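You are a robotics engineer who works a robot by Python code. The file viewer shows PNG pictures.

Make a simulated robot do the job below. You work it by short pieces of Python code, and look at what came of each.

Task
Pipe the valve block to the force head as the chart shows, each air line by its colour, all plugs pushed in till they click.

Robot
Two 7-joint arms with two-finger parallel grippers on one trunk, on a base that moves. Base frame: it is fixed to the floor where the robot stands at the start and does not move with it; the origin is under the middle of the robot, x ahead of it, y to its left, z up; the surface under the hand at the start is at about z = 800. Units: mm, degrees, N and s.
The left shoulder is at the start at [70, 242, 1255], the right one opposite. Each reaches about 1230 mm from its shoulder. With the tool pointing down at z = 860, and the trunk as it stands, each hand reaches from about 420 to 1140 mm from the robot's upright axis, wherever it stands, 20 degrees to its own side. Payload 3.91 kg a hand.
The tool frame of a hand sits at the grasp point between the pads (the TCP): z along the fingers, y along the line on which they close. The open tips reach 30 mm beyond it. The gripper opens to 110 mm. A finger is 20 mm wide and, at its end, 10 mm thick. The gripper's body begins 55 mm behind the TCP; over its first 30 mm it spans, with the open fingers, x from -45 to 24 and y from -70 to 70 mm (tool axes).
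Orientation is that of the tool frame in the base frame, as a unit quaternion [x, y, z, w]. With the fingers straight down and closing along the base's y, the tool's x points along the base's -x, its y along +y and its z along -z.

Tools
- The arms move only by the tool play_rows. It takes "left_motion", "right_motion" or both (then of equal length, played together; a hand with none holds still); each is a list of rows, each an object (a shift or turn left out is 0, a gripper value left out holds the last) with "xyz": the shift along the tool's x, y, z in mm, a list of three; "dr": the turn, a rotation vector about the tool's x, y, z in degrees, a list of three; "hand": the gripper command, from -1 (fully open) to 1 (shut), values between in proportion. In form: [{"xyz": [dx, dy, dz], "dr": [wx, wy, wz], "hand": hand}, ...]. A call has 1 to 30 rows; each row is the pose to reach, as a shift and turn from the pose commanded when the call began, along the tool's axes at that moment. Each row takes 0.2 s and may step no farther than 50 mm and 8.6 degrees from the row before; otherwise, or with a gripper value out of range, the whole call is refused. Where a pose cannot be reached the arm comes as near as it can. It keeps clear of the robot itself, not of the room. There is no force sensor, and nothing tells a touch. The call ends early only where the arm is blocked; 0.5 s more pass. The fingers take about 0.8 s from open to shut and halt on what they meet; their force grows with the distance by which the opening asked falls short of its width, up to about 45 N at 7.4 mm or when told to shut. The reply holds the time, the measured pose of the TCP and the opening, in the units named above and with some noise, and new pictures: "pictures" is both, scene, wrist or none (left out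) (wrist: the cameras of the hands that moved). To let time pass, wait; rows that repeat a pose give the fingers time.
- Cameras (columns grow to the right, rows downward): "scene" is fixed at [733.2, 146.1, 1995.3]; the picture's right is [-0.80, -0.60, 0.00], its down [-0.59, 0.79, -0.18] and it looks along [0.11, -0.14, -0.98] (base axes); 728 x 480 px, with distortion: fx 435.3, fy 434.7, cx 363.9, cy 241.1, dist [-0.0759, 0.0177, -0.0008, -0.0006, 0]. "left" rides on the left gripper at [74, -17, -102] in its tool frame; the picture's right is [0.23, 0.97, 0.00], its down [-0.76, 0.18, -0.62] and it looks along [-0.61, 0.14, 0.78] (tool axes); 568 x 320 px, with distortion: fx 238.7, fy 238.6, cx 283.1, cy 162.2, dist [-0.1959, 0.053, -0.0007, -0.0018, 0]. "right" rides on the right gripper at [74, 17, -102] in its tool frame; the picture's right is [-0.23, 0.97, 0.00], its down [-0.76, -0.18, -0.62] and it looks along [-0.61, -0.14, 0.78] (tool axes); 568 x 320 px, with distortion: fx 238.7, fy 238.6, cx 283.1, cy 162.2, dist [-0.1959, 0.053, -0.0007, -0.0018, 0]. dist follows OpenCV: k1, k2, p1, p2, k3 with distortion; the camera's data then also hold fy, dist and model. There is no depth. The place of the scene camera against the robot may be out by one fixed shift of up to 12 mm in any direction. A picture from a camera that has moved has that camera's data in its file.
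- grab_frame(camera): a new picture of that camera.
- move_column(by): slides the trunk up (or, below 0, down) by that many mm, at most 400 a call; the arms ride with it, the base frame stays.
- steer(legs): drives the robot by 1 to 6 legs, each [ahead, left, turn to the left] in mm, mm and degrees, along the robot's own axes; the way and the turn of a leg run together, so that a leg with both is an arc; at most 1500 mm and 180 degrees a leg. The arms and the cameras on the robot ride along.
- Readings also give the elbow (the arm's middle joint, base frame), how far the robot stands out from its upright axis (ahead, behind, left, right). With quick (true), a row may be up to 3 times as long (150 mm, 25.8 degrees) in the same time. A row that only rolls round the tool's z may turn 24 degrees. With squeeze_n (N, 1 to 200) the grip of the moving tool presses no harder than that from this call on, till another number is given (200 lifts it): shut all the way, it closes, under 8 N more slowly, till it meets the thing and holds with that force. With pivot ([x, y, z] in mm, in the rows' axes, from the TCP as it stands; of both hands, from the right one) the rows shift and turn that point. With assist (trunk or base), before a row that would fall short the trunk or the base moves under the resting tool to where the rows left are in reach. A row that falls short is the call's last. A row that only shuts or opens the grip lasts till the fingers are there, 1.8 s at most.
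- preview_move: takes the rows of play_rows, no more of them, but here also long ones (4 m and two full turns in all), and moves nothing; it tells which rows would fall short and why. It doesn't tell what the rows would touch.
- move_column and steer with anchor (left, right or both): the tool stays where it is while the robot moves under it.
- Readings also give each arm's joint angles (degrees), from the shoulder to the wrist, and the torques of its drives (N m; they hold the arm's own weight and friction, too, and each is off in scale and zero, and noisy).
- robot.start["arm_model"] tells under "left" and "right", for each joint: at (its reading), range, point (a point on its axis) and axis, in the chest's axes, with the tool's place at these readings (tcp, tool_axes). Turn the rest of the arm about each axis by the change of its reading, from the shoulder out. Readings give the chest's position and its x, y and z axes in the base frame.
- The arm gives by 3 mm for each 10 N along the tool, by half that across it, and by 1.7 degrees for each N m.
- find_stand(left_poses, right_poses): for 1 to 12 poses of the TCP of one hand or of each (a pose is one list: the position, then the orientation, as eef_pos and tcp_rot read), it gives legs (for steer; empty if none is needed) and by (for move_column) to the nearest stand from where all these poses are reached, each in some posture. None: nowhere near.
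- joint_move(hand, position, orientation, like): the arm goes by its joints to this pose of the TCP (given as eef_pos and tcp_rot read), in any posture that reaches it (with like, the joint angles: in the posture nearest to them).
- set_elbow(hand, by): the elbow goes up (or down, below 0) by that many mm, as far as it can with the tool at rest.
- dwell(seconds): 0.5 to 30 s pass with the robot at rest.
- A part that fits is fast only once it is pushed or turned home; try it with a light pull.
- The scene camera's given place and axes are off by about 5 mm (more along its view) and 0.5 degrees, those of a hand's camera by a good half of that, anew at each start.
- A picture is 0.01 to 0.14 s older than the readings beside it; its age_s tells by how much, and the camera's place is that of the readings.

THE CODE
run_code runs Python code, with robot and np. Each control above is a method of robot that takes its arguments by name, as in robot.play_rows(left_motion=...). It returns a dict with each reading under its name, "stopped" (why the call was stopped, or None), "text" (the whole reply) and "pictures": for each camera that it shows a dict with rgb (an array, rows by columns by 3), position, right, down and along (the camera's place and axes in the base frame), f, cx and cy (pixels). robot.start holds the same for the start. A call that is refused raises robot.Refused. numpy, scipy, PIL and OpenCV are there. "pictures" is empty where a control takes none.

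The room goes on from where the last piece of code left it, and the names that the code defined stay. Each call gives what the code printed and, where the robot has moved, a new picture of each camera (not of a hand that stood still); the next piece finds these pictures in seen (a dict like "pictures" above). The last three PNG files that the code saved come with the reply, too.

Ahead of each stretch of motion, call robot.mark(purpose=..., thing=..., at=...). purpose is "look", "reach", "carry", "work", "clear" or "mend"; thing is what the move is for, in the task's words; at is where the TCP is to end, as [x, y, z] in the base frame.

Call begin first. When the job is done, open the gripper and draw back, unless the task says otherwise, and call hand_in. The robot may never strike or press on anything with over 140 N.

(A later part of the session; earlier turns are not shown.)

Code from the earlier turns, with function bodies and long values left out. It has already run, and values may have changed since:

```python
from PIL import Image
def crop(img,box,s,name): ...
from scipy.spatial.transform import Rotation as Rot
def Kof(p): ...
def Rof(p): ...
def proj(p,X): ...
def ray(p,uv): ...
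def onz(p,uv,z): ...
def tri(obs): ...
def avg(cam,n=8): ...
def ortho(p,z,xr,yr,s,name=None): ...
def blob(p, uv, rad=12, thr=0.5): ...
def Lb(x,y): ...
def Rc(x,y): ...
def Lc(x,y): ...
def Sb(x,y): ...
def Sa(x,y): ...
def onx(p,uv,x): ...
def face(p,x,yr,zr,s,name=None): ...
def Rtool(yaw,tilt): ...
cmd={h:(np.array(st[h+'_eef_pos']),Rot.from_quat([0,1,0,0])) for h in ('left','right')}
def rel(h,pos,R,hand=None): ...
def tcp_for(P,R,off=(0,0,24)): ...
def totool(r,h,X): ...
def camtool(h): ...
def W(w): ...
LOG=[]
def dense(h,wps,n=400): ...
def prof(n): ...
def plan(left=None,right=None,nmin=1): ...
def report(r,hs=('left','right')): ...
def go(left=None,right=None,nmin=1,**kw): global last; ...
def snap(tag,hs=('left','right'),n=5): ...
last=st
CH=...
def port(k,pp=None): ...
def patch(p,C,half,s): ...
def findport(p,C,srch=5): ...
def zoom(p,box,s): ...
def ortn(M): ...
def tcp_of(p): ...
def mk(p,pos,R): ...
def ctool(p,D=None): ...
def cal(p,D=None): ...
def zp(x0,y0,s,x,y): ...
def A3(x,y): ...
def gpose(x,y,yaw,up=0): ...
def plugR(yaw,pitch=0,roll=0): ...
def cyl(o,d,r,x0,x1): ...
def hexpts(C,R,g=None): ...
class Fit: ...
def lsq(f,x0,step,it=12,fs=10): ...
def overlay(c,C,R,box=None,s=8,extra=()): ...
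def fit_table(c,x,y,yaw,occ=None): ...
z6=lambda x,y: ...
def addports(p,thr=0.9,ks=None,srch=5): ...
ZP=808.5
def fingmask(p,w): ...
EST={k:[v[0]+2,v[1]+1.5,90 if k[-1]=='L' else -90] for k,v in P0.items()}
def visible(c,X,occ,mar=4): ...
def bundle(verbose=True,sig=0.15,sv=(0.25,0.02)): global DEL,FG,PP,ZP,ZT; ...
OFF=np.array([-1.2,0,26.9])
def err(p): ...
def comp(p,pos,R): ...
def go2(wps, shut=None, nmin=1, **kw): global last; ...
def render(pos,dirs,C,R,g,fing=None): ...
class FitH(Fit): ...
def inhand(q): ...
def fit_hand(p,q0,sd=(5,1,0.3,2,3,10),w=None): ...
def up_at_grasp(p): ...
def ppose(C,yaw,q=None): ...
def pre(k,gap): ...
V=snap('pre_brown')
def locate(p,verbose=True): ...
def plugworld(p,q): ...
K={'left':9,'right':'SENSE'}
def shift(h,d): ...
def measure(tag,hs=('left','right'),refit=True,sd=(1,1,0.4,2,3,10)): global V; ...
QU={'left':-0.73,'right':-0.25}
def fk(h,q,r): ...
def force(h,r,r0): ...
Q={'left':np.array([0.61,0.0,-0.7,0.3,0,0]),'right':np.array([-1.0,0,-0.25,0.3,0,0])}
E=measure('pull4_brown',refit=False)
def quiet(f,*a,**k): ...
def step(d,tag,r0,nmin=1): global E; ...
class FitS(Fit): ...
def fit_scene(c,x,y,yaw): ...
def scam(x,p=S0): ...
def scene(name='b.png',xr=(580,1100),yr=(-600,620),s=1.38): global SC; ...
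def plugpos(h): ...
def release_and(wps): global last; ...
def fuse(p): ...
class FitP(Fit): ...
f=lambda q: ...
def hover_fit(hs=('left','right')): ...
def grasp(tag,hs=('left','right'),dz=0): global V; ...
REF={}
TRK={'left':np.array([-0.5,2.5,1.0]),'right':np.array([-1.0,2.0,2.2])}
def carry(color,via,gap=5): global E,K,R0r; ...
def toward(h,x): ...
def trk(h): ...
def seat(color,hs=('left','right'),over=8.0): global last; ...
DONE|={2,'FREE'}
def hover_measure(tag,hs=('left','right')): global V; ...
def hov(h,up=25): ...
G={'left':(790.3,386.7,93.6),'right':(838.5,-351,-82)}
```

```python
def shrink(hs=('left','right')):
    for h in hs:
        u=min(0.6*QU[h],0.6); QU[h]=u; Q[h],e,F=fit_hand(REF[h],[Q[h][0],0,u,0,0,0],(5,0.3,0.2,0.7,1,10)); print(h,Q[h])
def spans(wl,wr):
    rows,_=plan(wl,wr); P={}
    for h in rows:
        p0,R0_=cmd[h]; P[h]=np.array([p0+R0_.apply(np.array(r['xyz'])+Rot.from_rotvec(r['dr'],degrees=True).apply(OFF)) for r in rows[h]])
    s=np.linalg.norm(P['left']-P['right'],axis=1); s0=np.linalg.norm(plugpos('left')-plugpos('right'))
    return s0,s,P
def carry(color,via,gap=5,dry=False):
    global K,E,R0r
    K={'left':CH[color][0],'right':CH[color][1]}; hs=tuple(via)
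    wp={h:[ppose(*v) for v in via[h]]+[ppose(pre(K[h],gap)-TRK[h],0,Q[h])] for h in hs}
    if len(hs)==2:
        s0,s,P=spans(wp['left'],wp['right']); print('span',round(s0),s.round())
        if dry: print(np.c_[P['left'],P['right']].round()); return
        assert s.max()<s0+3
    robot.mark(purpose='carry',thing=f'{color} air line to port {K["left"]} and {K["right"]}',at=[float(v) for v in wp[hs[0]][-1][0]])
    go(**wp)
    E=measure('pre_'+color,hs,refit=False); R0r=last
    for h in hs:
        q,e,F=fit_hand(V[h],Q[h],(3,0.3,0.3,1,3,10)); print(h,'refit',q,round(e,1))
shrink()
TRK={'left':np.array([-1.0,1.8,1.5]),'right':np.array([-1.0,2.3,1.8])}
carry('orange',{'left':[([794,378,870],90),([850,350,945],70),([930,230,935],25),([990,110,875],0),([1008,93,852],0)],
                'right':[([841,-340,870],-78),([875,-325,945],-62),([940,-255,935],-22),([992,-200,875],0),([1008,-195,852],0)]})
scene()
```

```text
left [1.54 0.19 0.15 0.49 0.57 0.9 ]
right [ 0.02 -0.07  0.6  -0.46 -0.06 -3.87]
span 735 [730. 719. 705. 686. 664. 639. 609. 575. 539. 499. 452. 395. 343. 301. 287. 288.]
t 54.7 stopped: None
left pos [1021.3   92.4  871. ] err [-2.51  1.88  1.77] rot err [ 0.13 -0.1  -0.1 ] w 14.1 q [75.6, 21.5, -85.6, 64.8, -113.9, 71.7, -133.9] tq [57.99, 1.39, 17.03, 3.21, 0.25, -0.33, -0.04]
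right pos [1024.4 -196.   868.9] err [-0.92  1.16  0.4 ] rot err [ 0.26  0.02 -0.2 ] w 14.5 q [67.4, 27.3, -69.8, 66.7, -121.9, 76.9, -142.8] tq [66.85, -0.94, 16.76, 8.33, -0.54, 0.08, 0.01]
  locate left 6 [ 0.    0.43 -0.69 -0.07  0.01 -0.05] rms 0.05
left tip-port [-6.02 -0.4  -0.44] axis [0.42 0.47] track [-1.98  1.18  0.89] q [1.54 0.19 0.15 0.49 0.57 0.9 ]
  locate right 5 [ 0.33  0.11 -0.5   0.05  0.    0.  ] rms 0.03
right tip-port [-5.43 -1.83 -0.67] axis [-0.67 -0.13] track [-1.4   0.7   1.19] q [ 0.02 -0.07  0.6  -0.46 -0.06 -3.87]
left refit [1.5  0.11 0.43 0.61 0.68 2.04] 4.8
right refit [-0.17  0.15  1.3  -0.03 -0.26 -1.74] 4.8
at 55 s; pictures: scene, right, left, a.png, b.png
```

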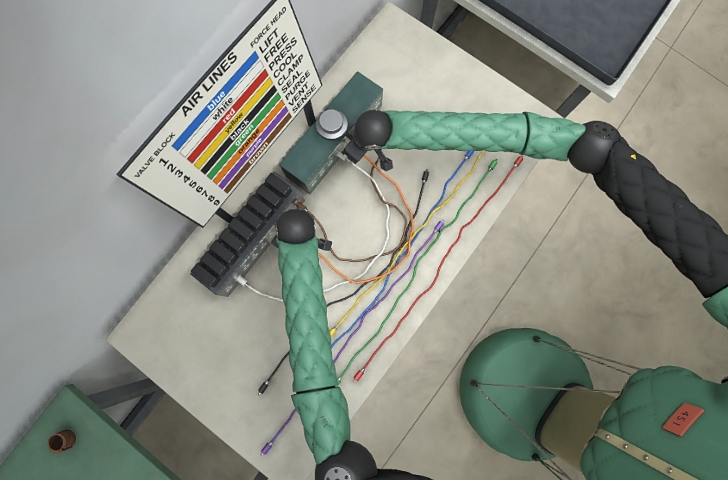

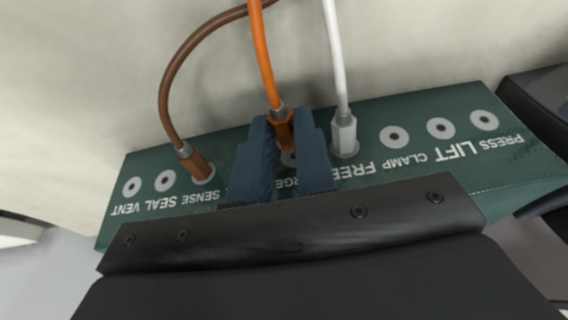

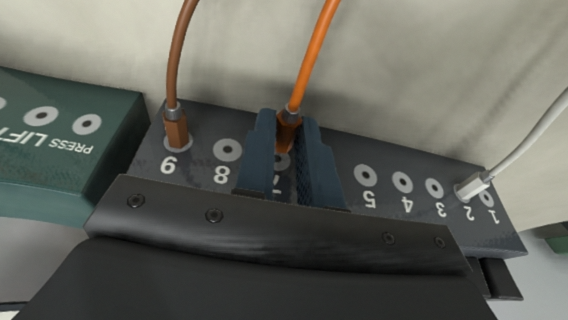

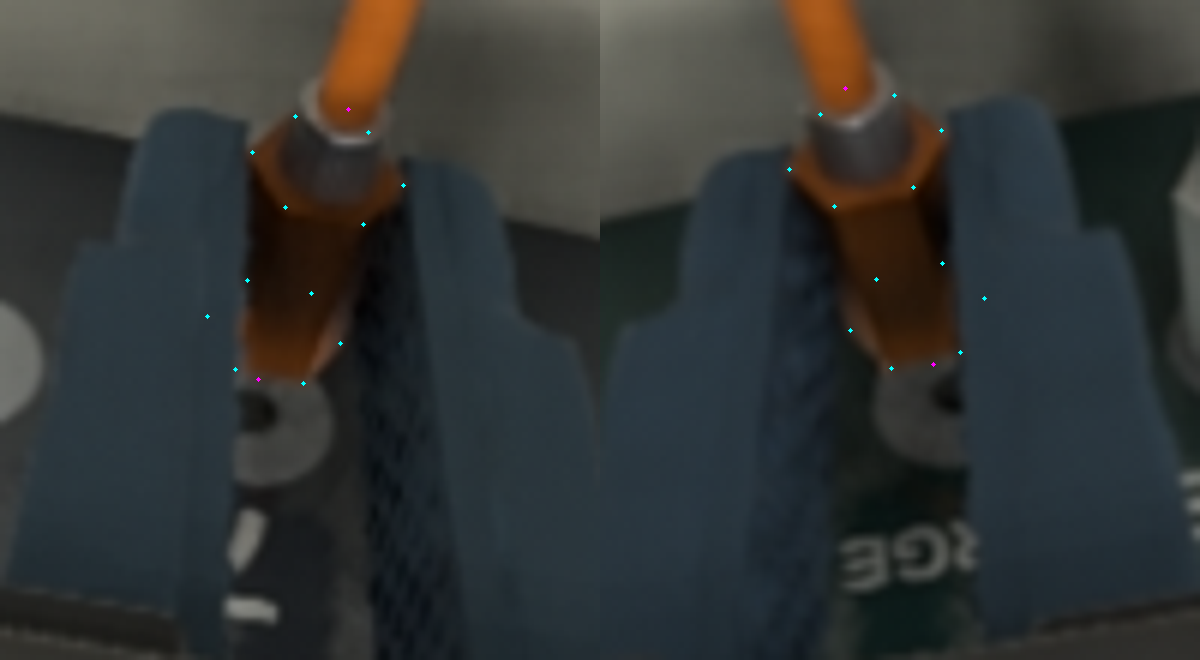

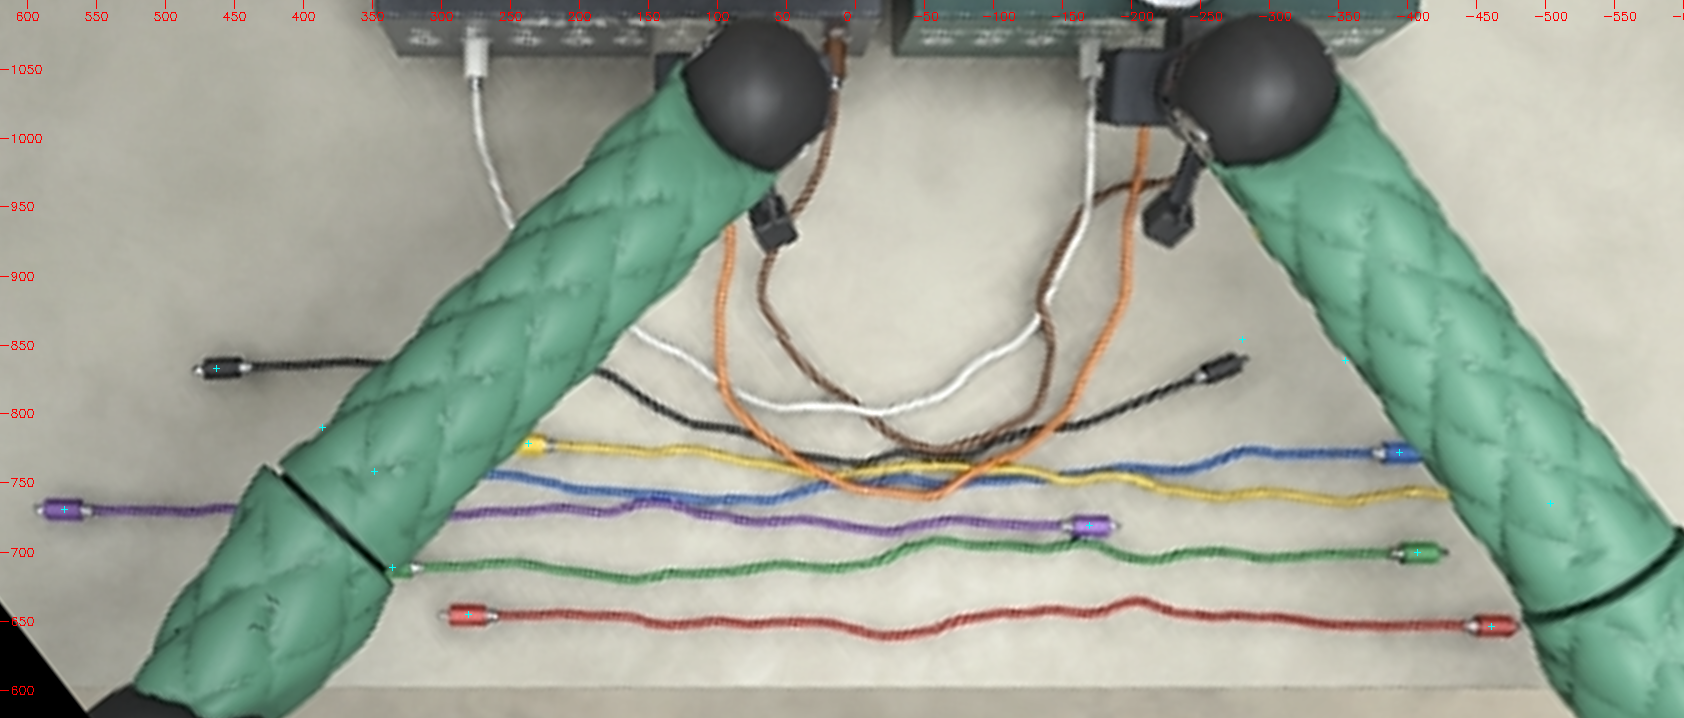

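```python
def seat(color,hs=('left','right'),over=8.0):
    robot.mark(purpose='work',thing=f'push the {color} plugs in till they click',at=[float(v) for v in ppose(pre(K[hs[0]],-9.3),0)[0]])
    d={h:toward(h,7.5) for h in hs}; rows={}
    for h in hs:
        a=-E[h][0]-1.5; p0,R_=cmd[h]
        rows[h]=[rel(h,p0+[x,d[h][1]*f,d[h][2]*f],R_) for x,f in((a*.5,.8),(a,1),(a+2.5,1),(a+5.5,1),(d[h][0],1))]
    global last
    r=robot.play_rows(**{h+'_motion':v for h,v in rows.items()}); last=r; LOG.append(r)
    for h in hs: cmd[h]=shift(h,d[h])
    E.update(quiet(measure,'in',hs,refit=False)); print(r['stopped'],E,[force(h,last,R0r).round(1) for h in hs])
    if min(E[h][0] for h in hs)<2.5 or r['stopped']: print('NOT ENTERED'); return False
    return home(color,hs,over)
def home(color,hs=('left','right'),over=8.0):
    step({h:[9.6-E[h][0]+over+trk(h),0,0] for h in hs},'push',R0r,3)
    full={h:E[h].copy() for h in hs}
    if min(full[h][0] for h in hs)<8.3: print('SHORT'); return False
    robot.mark(purpose='work',thing=f'light pull on the {color} plugs',at=[float(v) for v in cmd[hs[0]][0]])
    step({h:[trk(h)-1.3,0,0] for h in hs},'pull',R0r,3)
    print('creep',{h:(full[h]-E[h]).round(2) for h in hs}); return True
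seat('orange')
```

```text
None {'left': array([ 5.72,  0.41, -0.68]), 'right': array([ 4.51, -0.01,  0.28])} [array([11.1, -0.8,  1.1]), array([7.2, 2. , 2. ])]
57.0 stop None | left E [10.27  0.52 -0.77] trk -7.2 F [17.8 -2.3  2.2] | right E [ 8.97 -0.06  0.17] trk -8.4 F [20.1  0.9  5.4] chest 10.1
57.8 stop None | left E [10.29  0.5  -0.69] trk 1.0 F [-1.9  1.7 -2.1] | right E [ 8.99 -0.05  0.26] trk 0.8 F [-1.1  3.8 -1.9] chest 16.2
creep {'left': array([-0.02,  0.02, -0.08]), 'right': array([-0.02, -0.01, -0.09])}
at 58 s; pictures: scene, right, left, a.png
```

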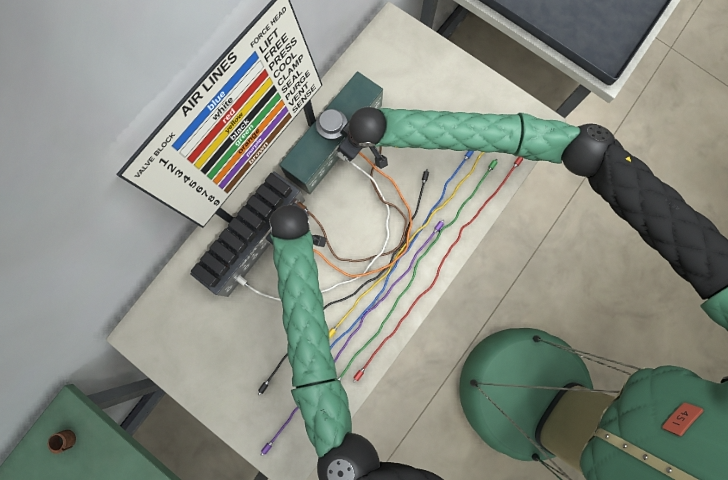

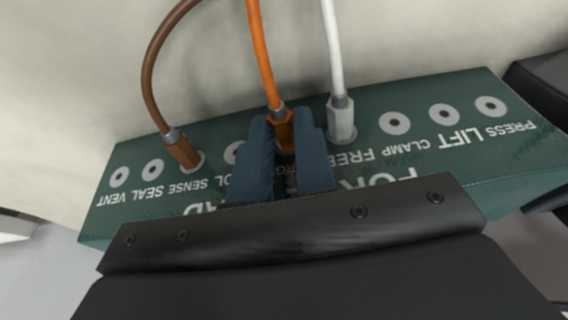

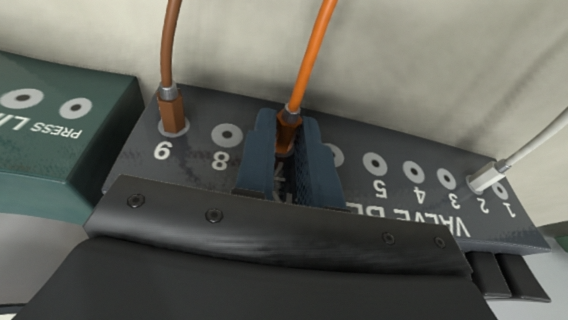

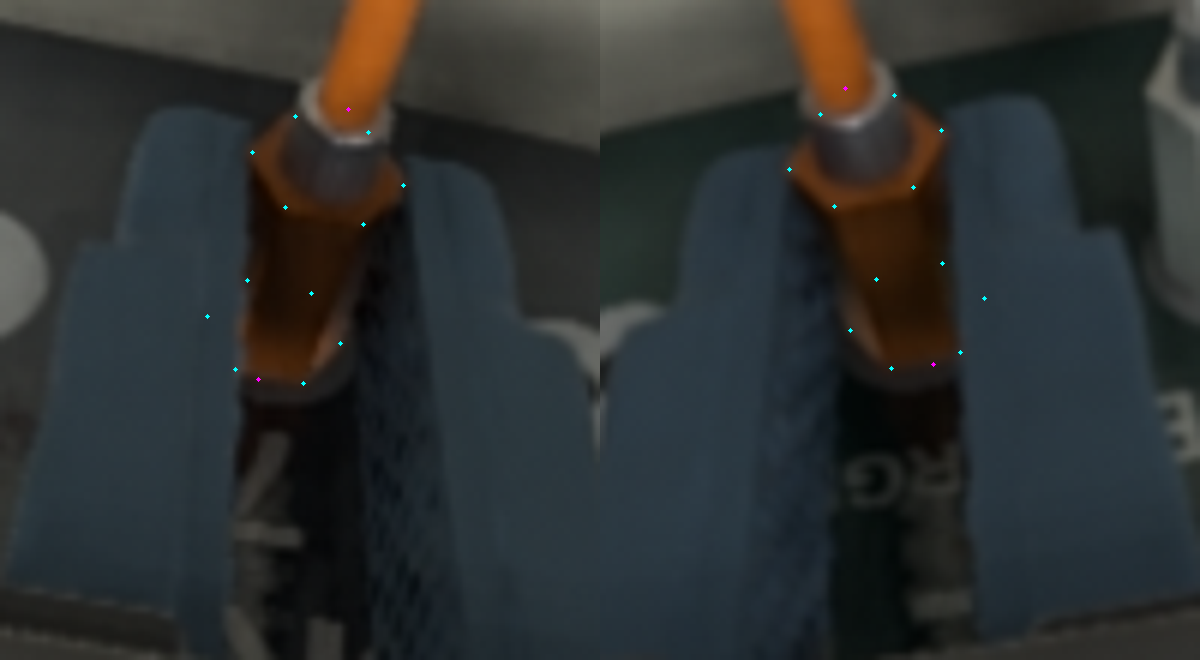

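```python
DONE|={7,'PURGE'}; del EST['orangeL'],EST['orangeR']
scene()
for k,g in {'blackL':EST['blackL'],'blackR':(832,-266,-68)}.items(): f=fit_scene(SC,*g); print(k,f); EST[k]=list(f[:3])
ortho(SC,ZP,(690,900),(-200,150),4.5,'c.png');
```

```text
blackL [833.33 458.9   92.58   6.07]
blackR [ 832.93 -264.14  -68.61    3.85]
at 58 s; pictures: b.png, c.png
```

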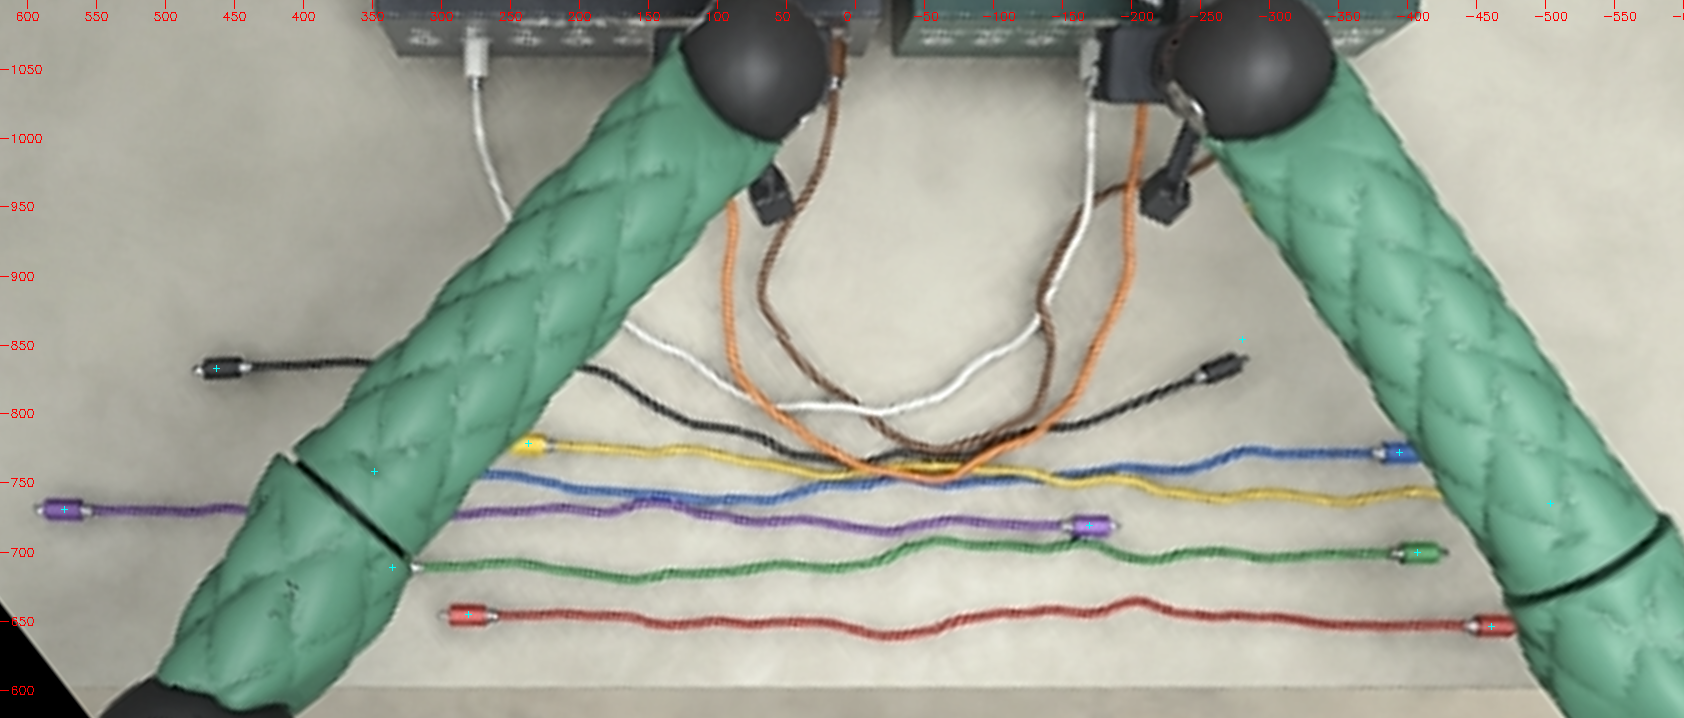

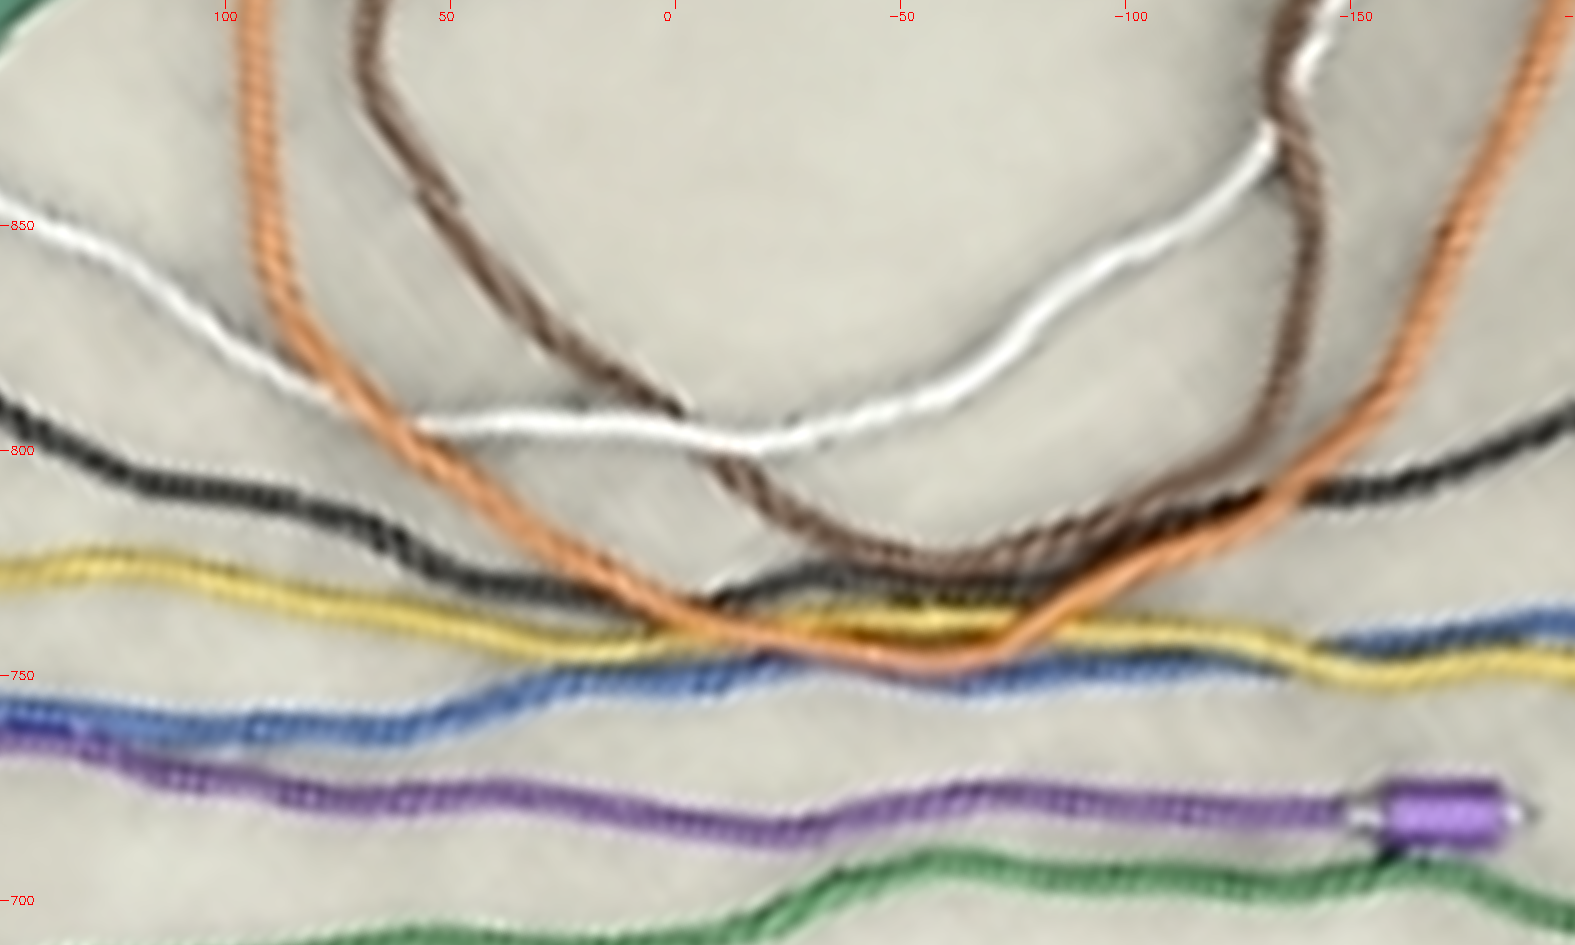

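```python
G={'left':tuple(EST['blackL']),'right':tuple(EST['blackR'])}
robot.mark(purpose='reach',thing='black air line, both plugs',at=[float(v) for v in gpose(*G['left'])[0]])
release_and({'left':[ppose([965,210,905],20),ppose([850,430,868],82),hov('left')],
             'right':[ppose([955,-220,900],-20),ppose([850,-258,862],-62),hov('right')]})
hover_measure('hov_black')
```

```text
t 62.7 stopped: None
left pos [831.4 446.  857.5] err [-2.32 -2.34  0.7 ] rot err [0.1  0.12 0.06] w 25.1 q [68.7, 53.1, -81.3, 89.0, -115.4, 91.2, -50.5] tq [45.1, 11.42, 17.79, 3.08, -0.02, 0.0, 0.16]
right pos [ 828.7 -255.3  858.1] err [-1.11  2.87  1.3 ] rot err [-0.31  0.07 -0.01] w 25.2 q [55.7, 39.1, -63.4, 94.9, -130.8, 101.9, -65.3] tq [54.35, 4.28, 17.56, 10.66, -0.75, 0.25, 0.11]
left guess [833.3 458.9  92.6] fit [834.82 458.99  93.05   6.22] track [-3.05 -1.59  0.64] cam-reading [-1.47  1.5  -0.11]
right guess [ 832.9 -264.1  -68.6] fit [ 833.09 -261.83  -68.41    3.54] track [-0.96  2.33  1.63] cam-reading [ 0.29 -1.07  0.66]
at 63 s; pictures: scene, right, left, a.png
```

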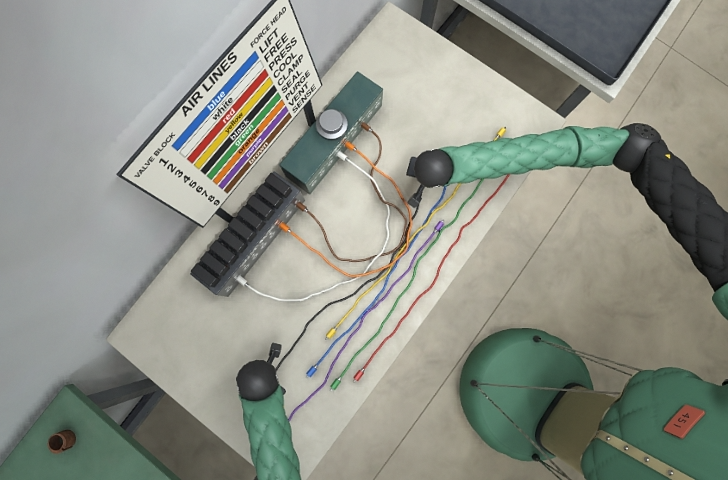

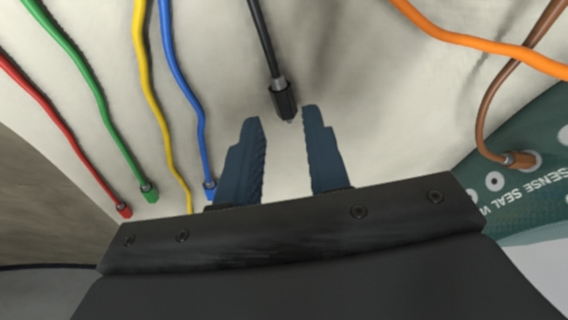

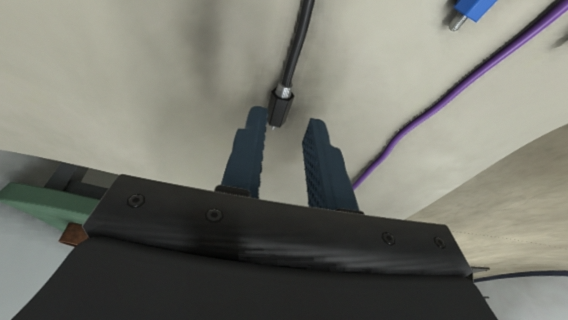

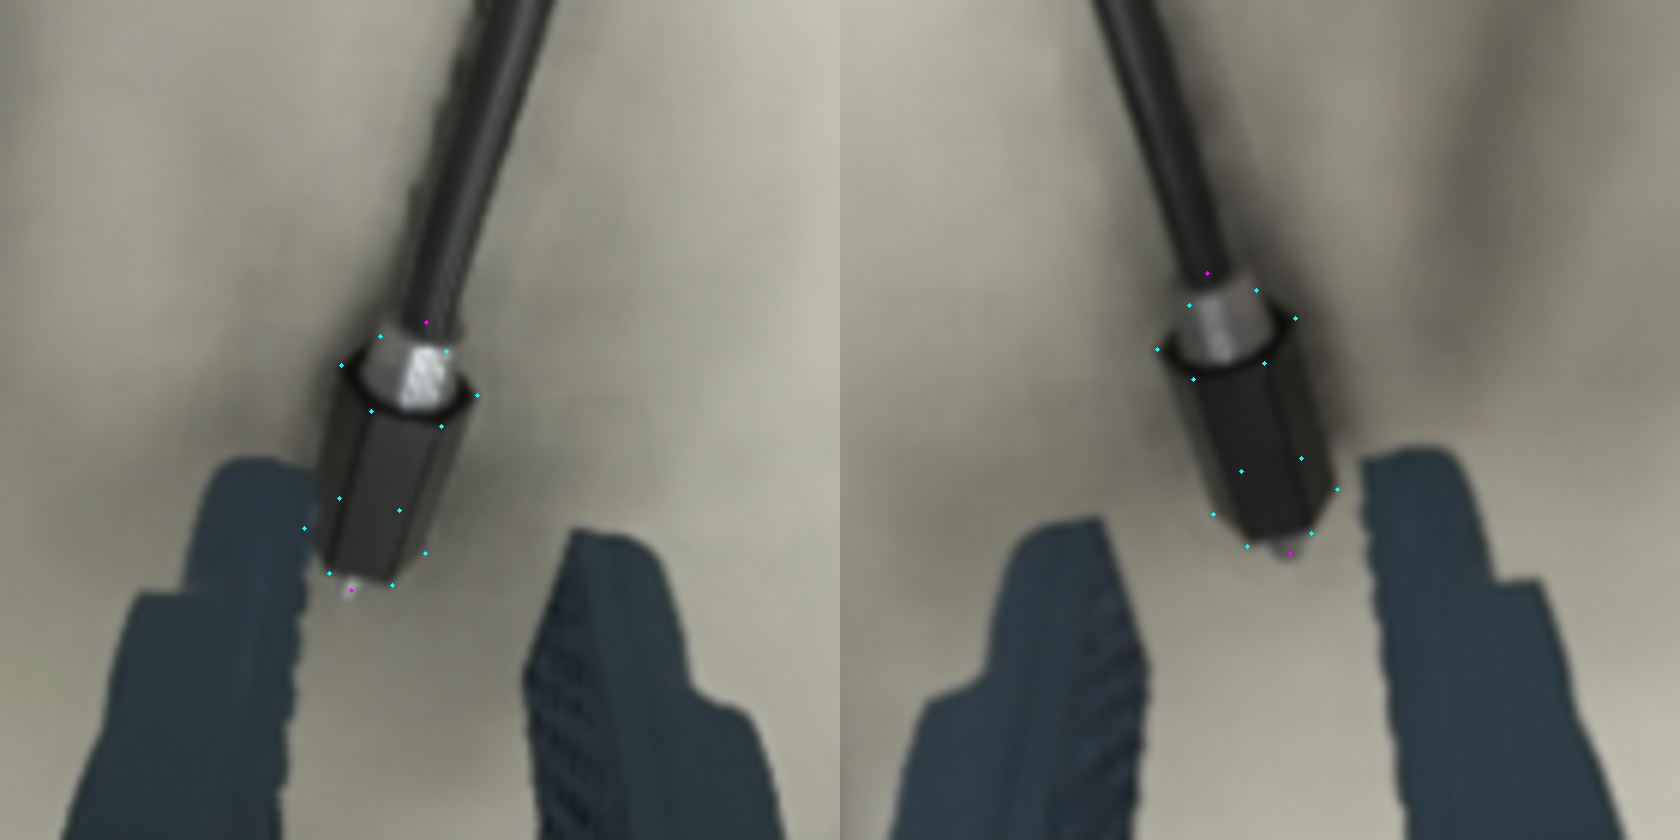

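```python
def grasp(tag,hs=('left','right'),dz=-0.3):
    global V
    wp={}
    for h in hs:
        c,pos,R=fuse(V[h]); gp,gR=gpose(*G[h],dz); tgt=cmd[h][0]+gp-pos; Rn=gR*R.inv()*cmd[h][1]
        wp[h]=[(tgt+[0,0,12],Rn),(tgt,Rn)]
    go2(wp,shut=1.0,nmin=3)
    V=snap(tag,hs); ims=[]
    for h in hs:
        c,pos,R=fuse(V[h]); u=min(0.7*(ZP-(pos+R.apply(OFF))[2]),0.7); QU[h]=u
        q,e,F=fit_hand(V[h],[0,0,u,0,0,0],(5,0.3,0.2,0.7,1,10)); Q[h]=q; REF[h]=V[h]
        print(h,'miss',pos-gpose(*G[h])[0],'q',q,round(e,1))
        ims.append(overlay(ctool(V[h]),*inhand(q),box=(240,80,330,170),s=6))
    Image.fromarray(np.hstack(ims)).save('a.png')
grasp('grip_black')
```

```text
t 64.2 stopped: None
left pos [835.3 453.  833.3] err [-3.03  0.97  0.94] rot err [-0.37  0.17  0.08] w 14.6 q [67.4, 52.4, -81.5, 86.7, -115.9, 89.1, -51.0] tq [44.87, 10.05, 17.61, 4.32, 0.01, 0.19, -0.11]
right pos [ 829.5 -254.6  833.3] err [-1.4   1.59  1.92] rot err [0.04 0.1  0.15] w 14.4 q [54.6, 38.8, -64.0, 93.7, -131.4, 99.8, -65.3] tq [55.37, 3.84, 17.78, 10.3, -0.69, 0.24, 0.02]
left miss [ 0.68  2.73 -0.17] q [-2.59 -0.15  0.09 -0.57 -0.08  0.34] 4.6
right miss [-0.61 -0.79  1.07] q [-0.42  0.18 -0.73 -0.44 -0.5   1.31] 3.1
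at 64 s; pictures: scene, right, left, a.png
```

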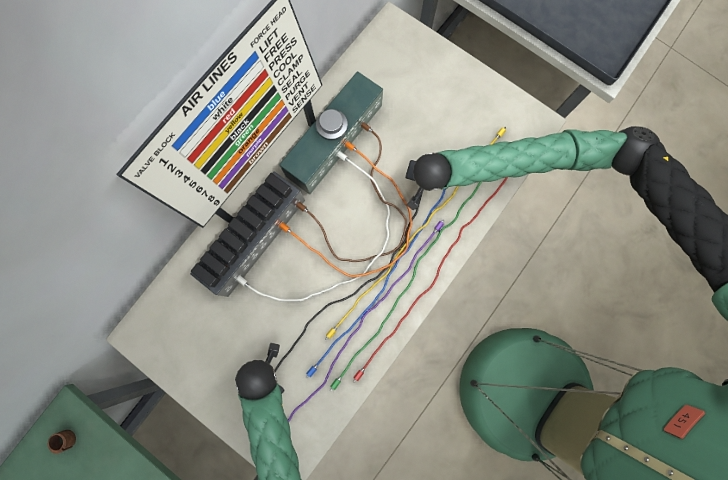

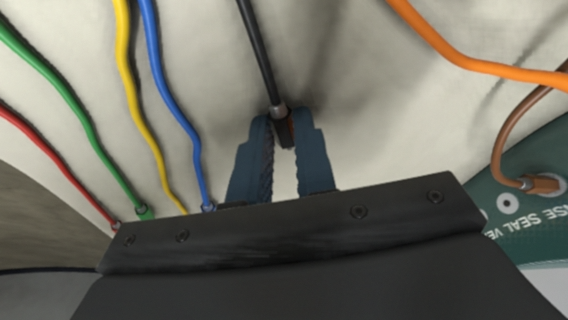

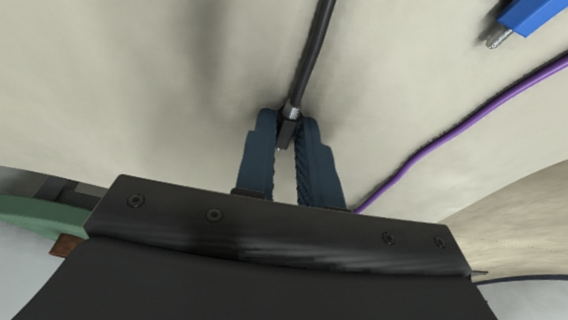

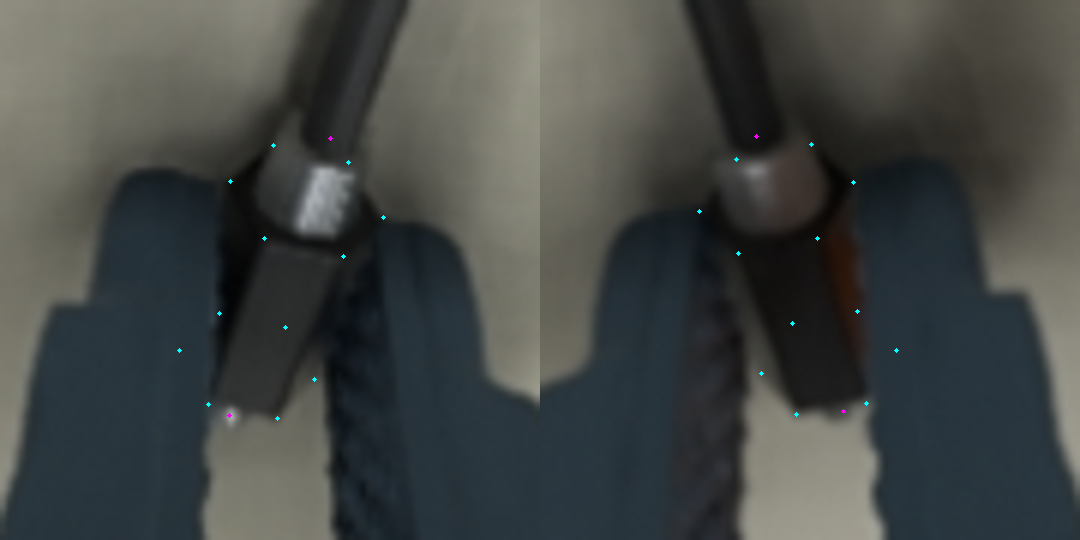

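```python
def prof(n):
    w=np.ones(n)
    if n>=3: w[0]=0.6;w[-1]=0.4
    if n>=6: w[-3]=0.85; w[-2]=0.5; w[-1]=0.15
    return np.cumsum(w)/w.sum(),w.sum()
def lift(color,via):
    wp={h:[ppose(*v) for v in via[h]] for h in via}
    s0,s,P=spans(wp['left'],wp['right']); print('span',round(s0),s.round()); assert s.max()<max(s0+3,735)
    robot.mark(purpose='carry',thing=f'{color} air line to port {CH[color][0]} and {CH[color][1]}',at=[float(v) for v in ppose(pre(CH[color][0],5),0)[0]])
    go(**wp); scene()
lift('black',{'left':[([805,455,880],90),([735,448,945],85)],'right':[([803,-262,880],-75),([735,-266,945],-80)]})
```

```text
span 725 [722. 718. 715. 714. 714.]
t 66.3 stopped: None
left pos [730.6 440.  972.6] err [-3.65  0.54  2.07] rot err [-0.21  0.23 -0.04] w 14.6 q [73.0, 63.6, -78.5, 108.6, -110.9, 98.5, -51.4] tq [38.16, 10.6, 19.7, 2.19, 0.2, 0.28, 0.1]
right pos [ 731.1 -255.3  974.7] err [-2.41  2.26  4.17] rot err [-0.34  0.09  0.15] w 14.3 q [75.1, 48.8, -81.1, 111.2, -110.6, 103.7, -40.1] tq [52.3, -0.09, 19.6, 4.63, -0.52, 0.32, 0.01]
at 66 s; pictures: scene, right, left, b.png
```

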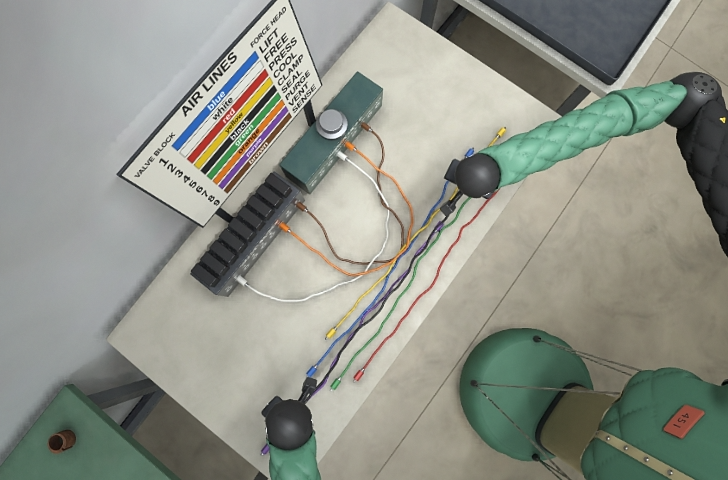

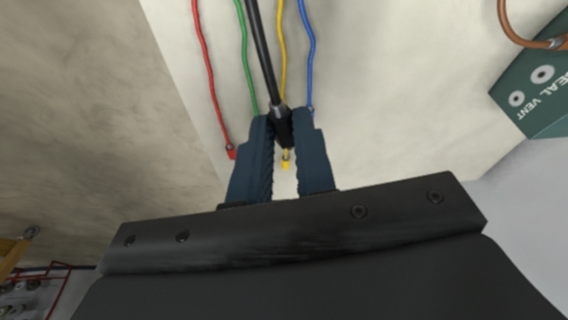

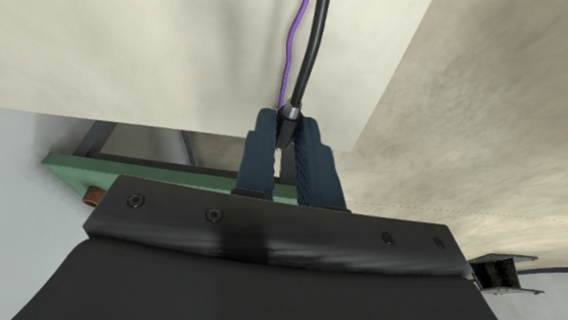

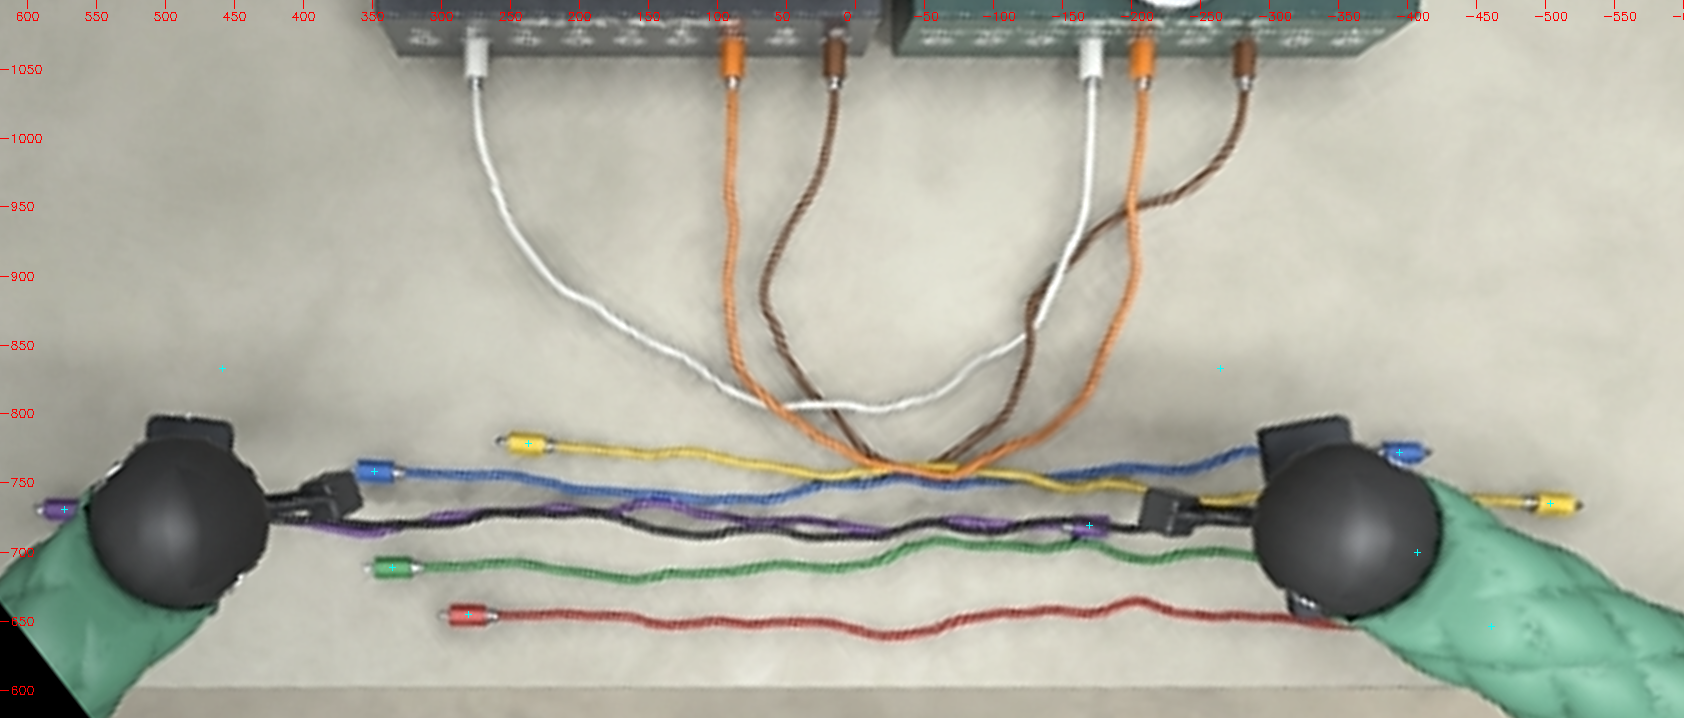

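```python
carry('black',{'left':[([860,420,955],72),([945,290,935],28),([992,182,877],0),([1010,165,853],0)],
               'right':[([860,-262,955],-66),([948,-195,935],-24),([993,-130,877],0),([1010,-124,853],0)]})
scene()
```

```text
span 714 [711. 703. 690. 672. 647. 616. 580. 540. 500. 458. 406. 355. 313. 289. 288. 288.]
t 70.6 stopped: None
left pos [1026.6  165.3  870. ] err [-1.34  2.46  0.71] rot err [-0.1   0.26 -0.13] w 14.6 q [74.9, 26.5, -83.8, 65.7, -112.8, 71.2, -138.6] tq [56.91, 2.44, 16.94, 3.45, 0.16, -0.37, -0.04]
right pos [1024.5 -124.4  871.2] err [-1.26  1.04  1.38] rot err [-0.21  0.13 -0.15] w 14.3 q [76.4, 23.7, -86.5, 65.2, -112.3, 71.0, -135.4] tq [69.16, -3.51, 17.67, 4.56, -0.66, -0.01, 0.01]
  locate left 3 [-0.69 -0.84  0.56 -0.06 -0.   -0.1 ] rms 0.1
left tip-port [-5.24 -0.2  -0.84] axis [-0.69 -0.24] track [-1.16  1.96  0.77] q [-2.59 -0.15  0.09 -0.57 -0.08  0.34]
  locate right 6 [ 0.49 -1.83 -0.96  0.03  0.01 -0.07] rms 0.07
right tip-port [-4.72 -1.31 -0.24] axis [-0.61 -0.58] track [-0.68  1.34  1.8 ] q [-0.42  0.18 -0.73 -0.44 -0.5   1.31]
left refit [-2.7  -0.2   0.1  -0.72 -0.47  3.32] 2.7
right refit [-0.65  0.05 -0.73 -0.83 -0.95 -1.01] 2.0
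at 71 s; pictures: scene, right, left, a.png, b.png
```

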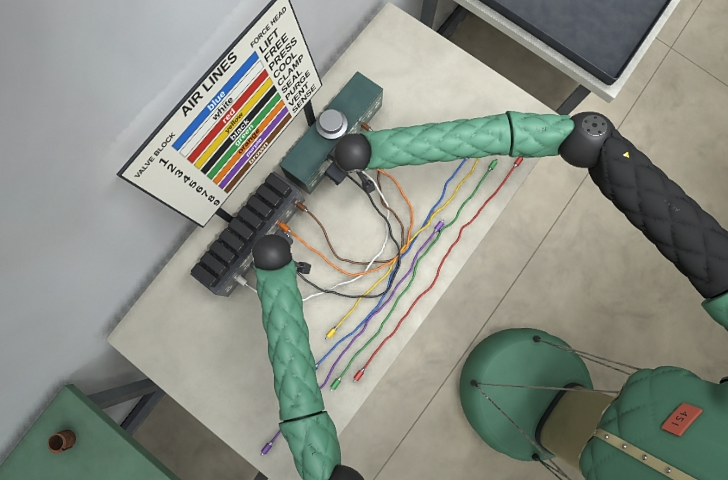

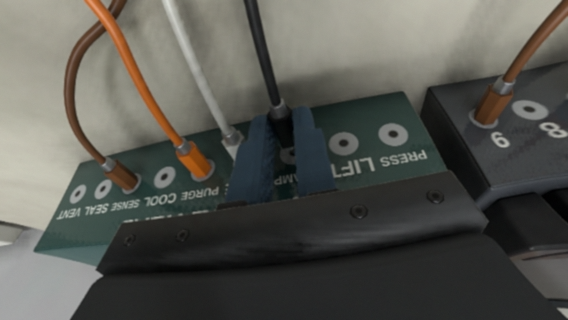

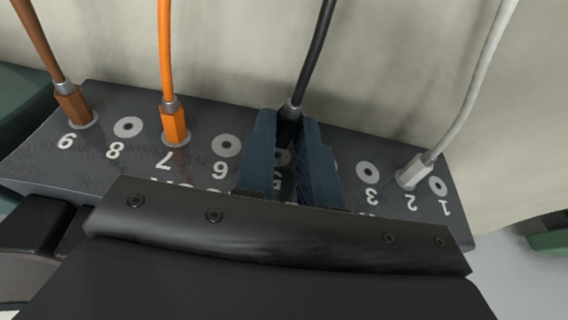

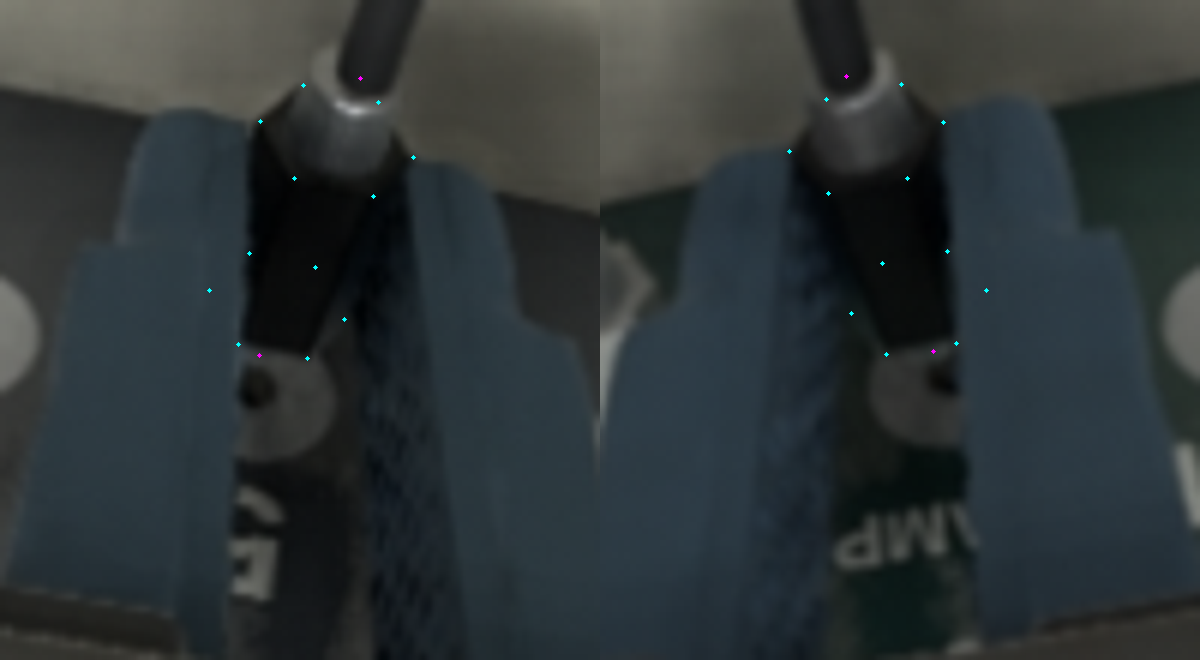

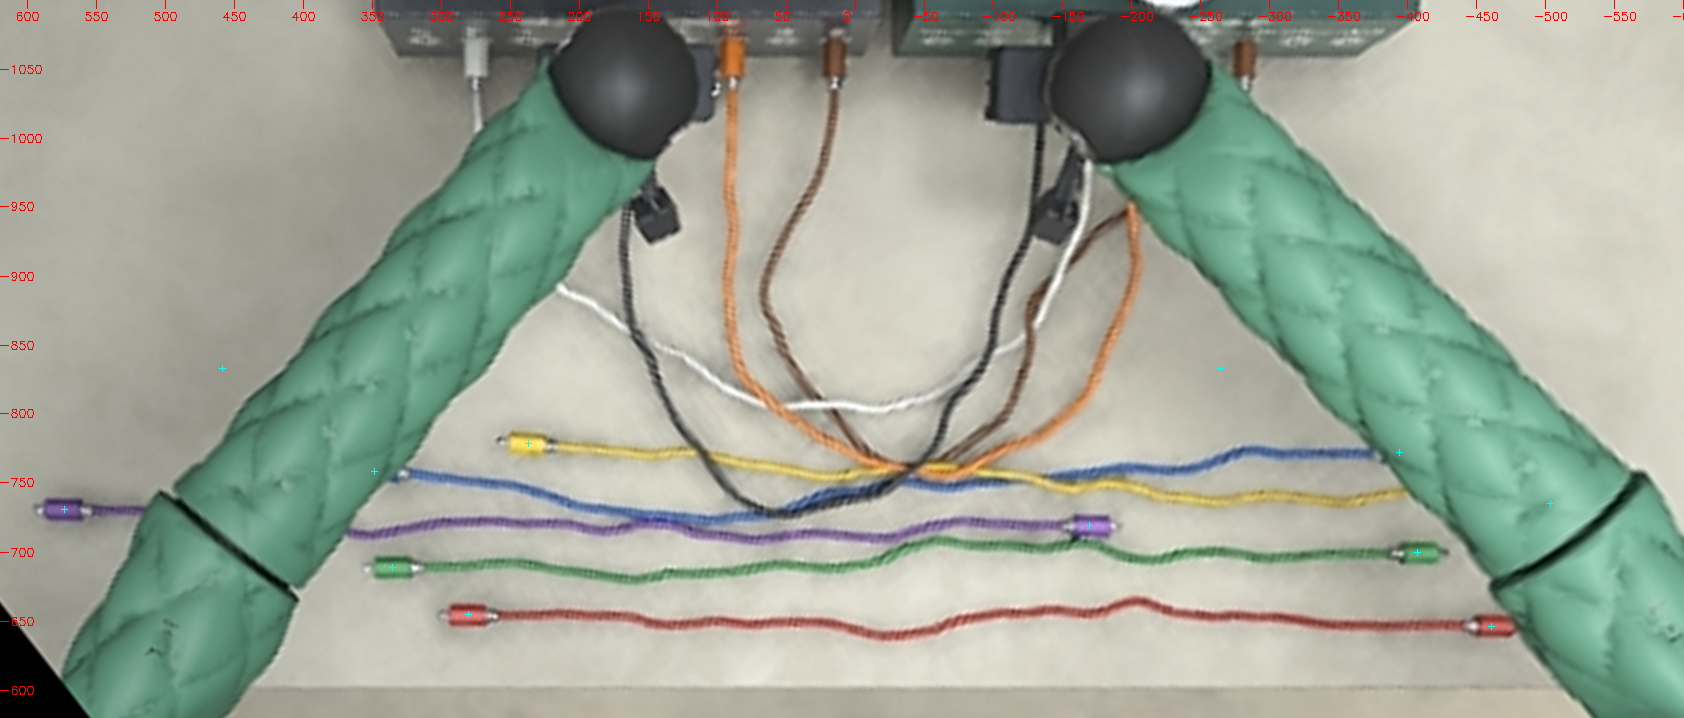

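```python
AIM={'left':np.array([0.0,-0.4]),'right':np.array([0.0,-0.2])}
seat('black')
```

```text
None {'left': array([ 4.14, -0.22,  0.29]), 'right': array([3.51, 0.37, 0.22])} [array([10.2, -1.9, -0.5]), array([ 6.1,  2.2, -0.1])]
72.9 stop None | left E [ 8.8  -0.24  0.27] trk -8.6 F [23.9 -3.  -2.1] | right E [8.84 0.16 0.15] trk -8.4 F [18.2  2.4  0.1] chest 9.9
73.8 stop None | left E [ 8.81 -0.15  0.31] trk 0.9 F [-4.2 -2.6 -3.5] | right E [8.91 0.17 0.17] trk 0.9 F [-0.2  1.8 -3.8] chest 16.8
creep {'left': array([-0.01, -0.09, -0.05]), 'right': array([-0.07, -0.  , -0.02])}
at 74 s; pictures: scene, right, left, a.png
```

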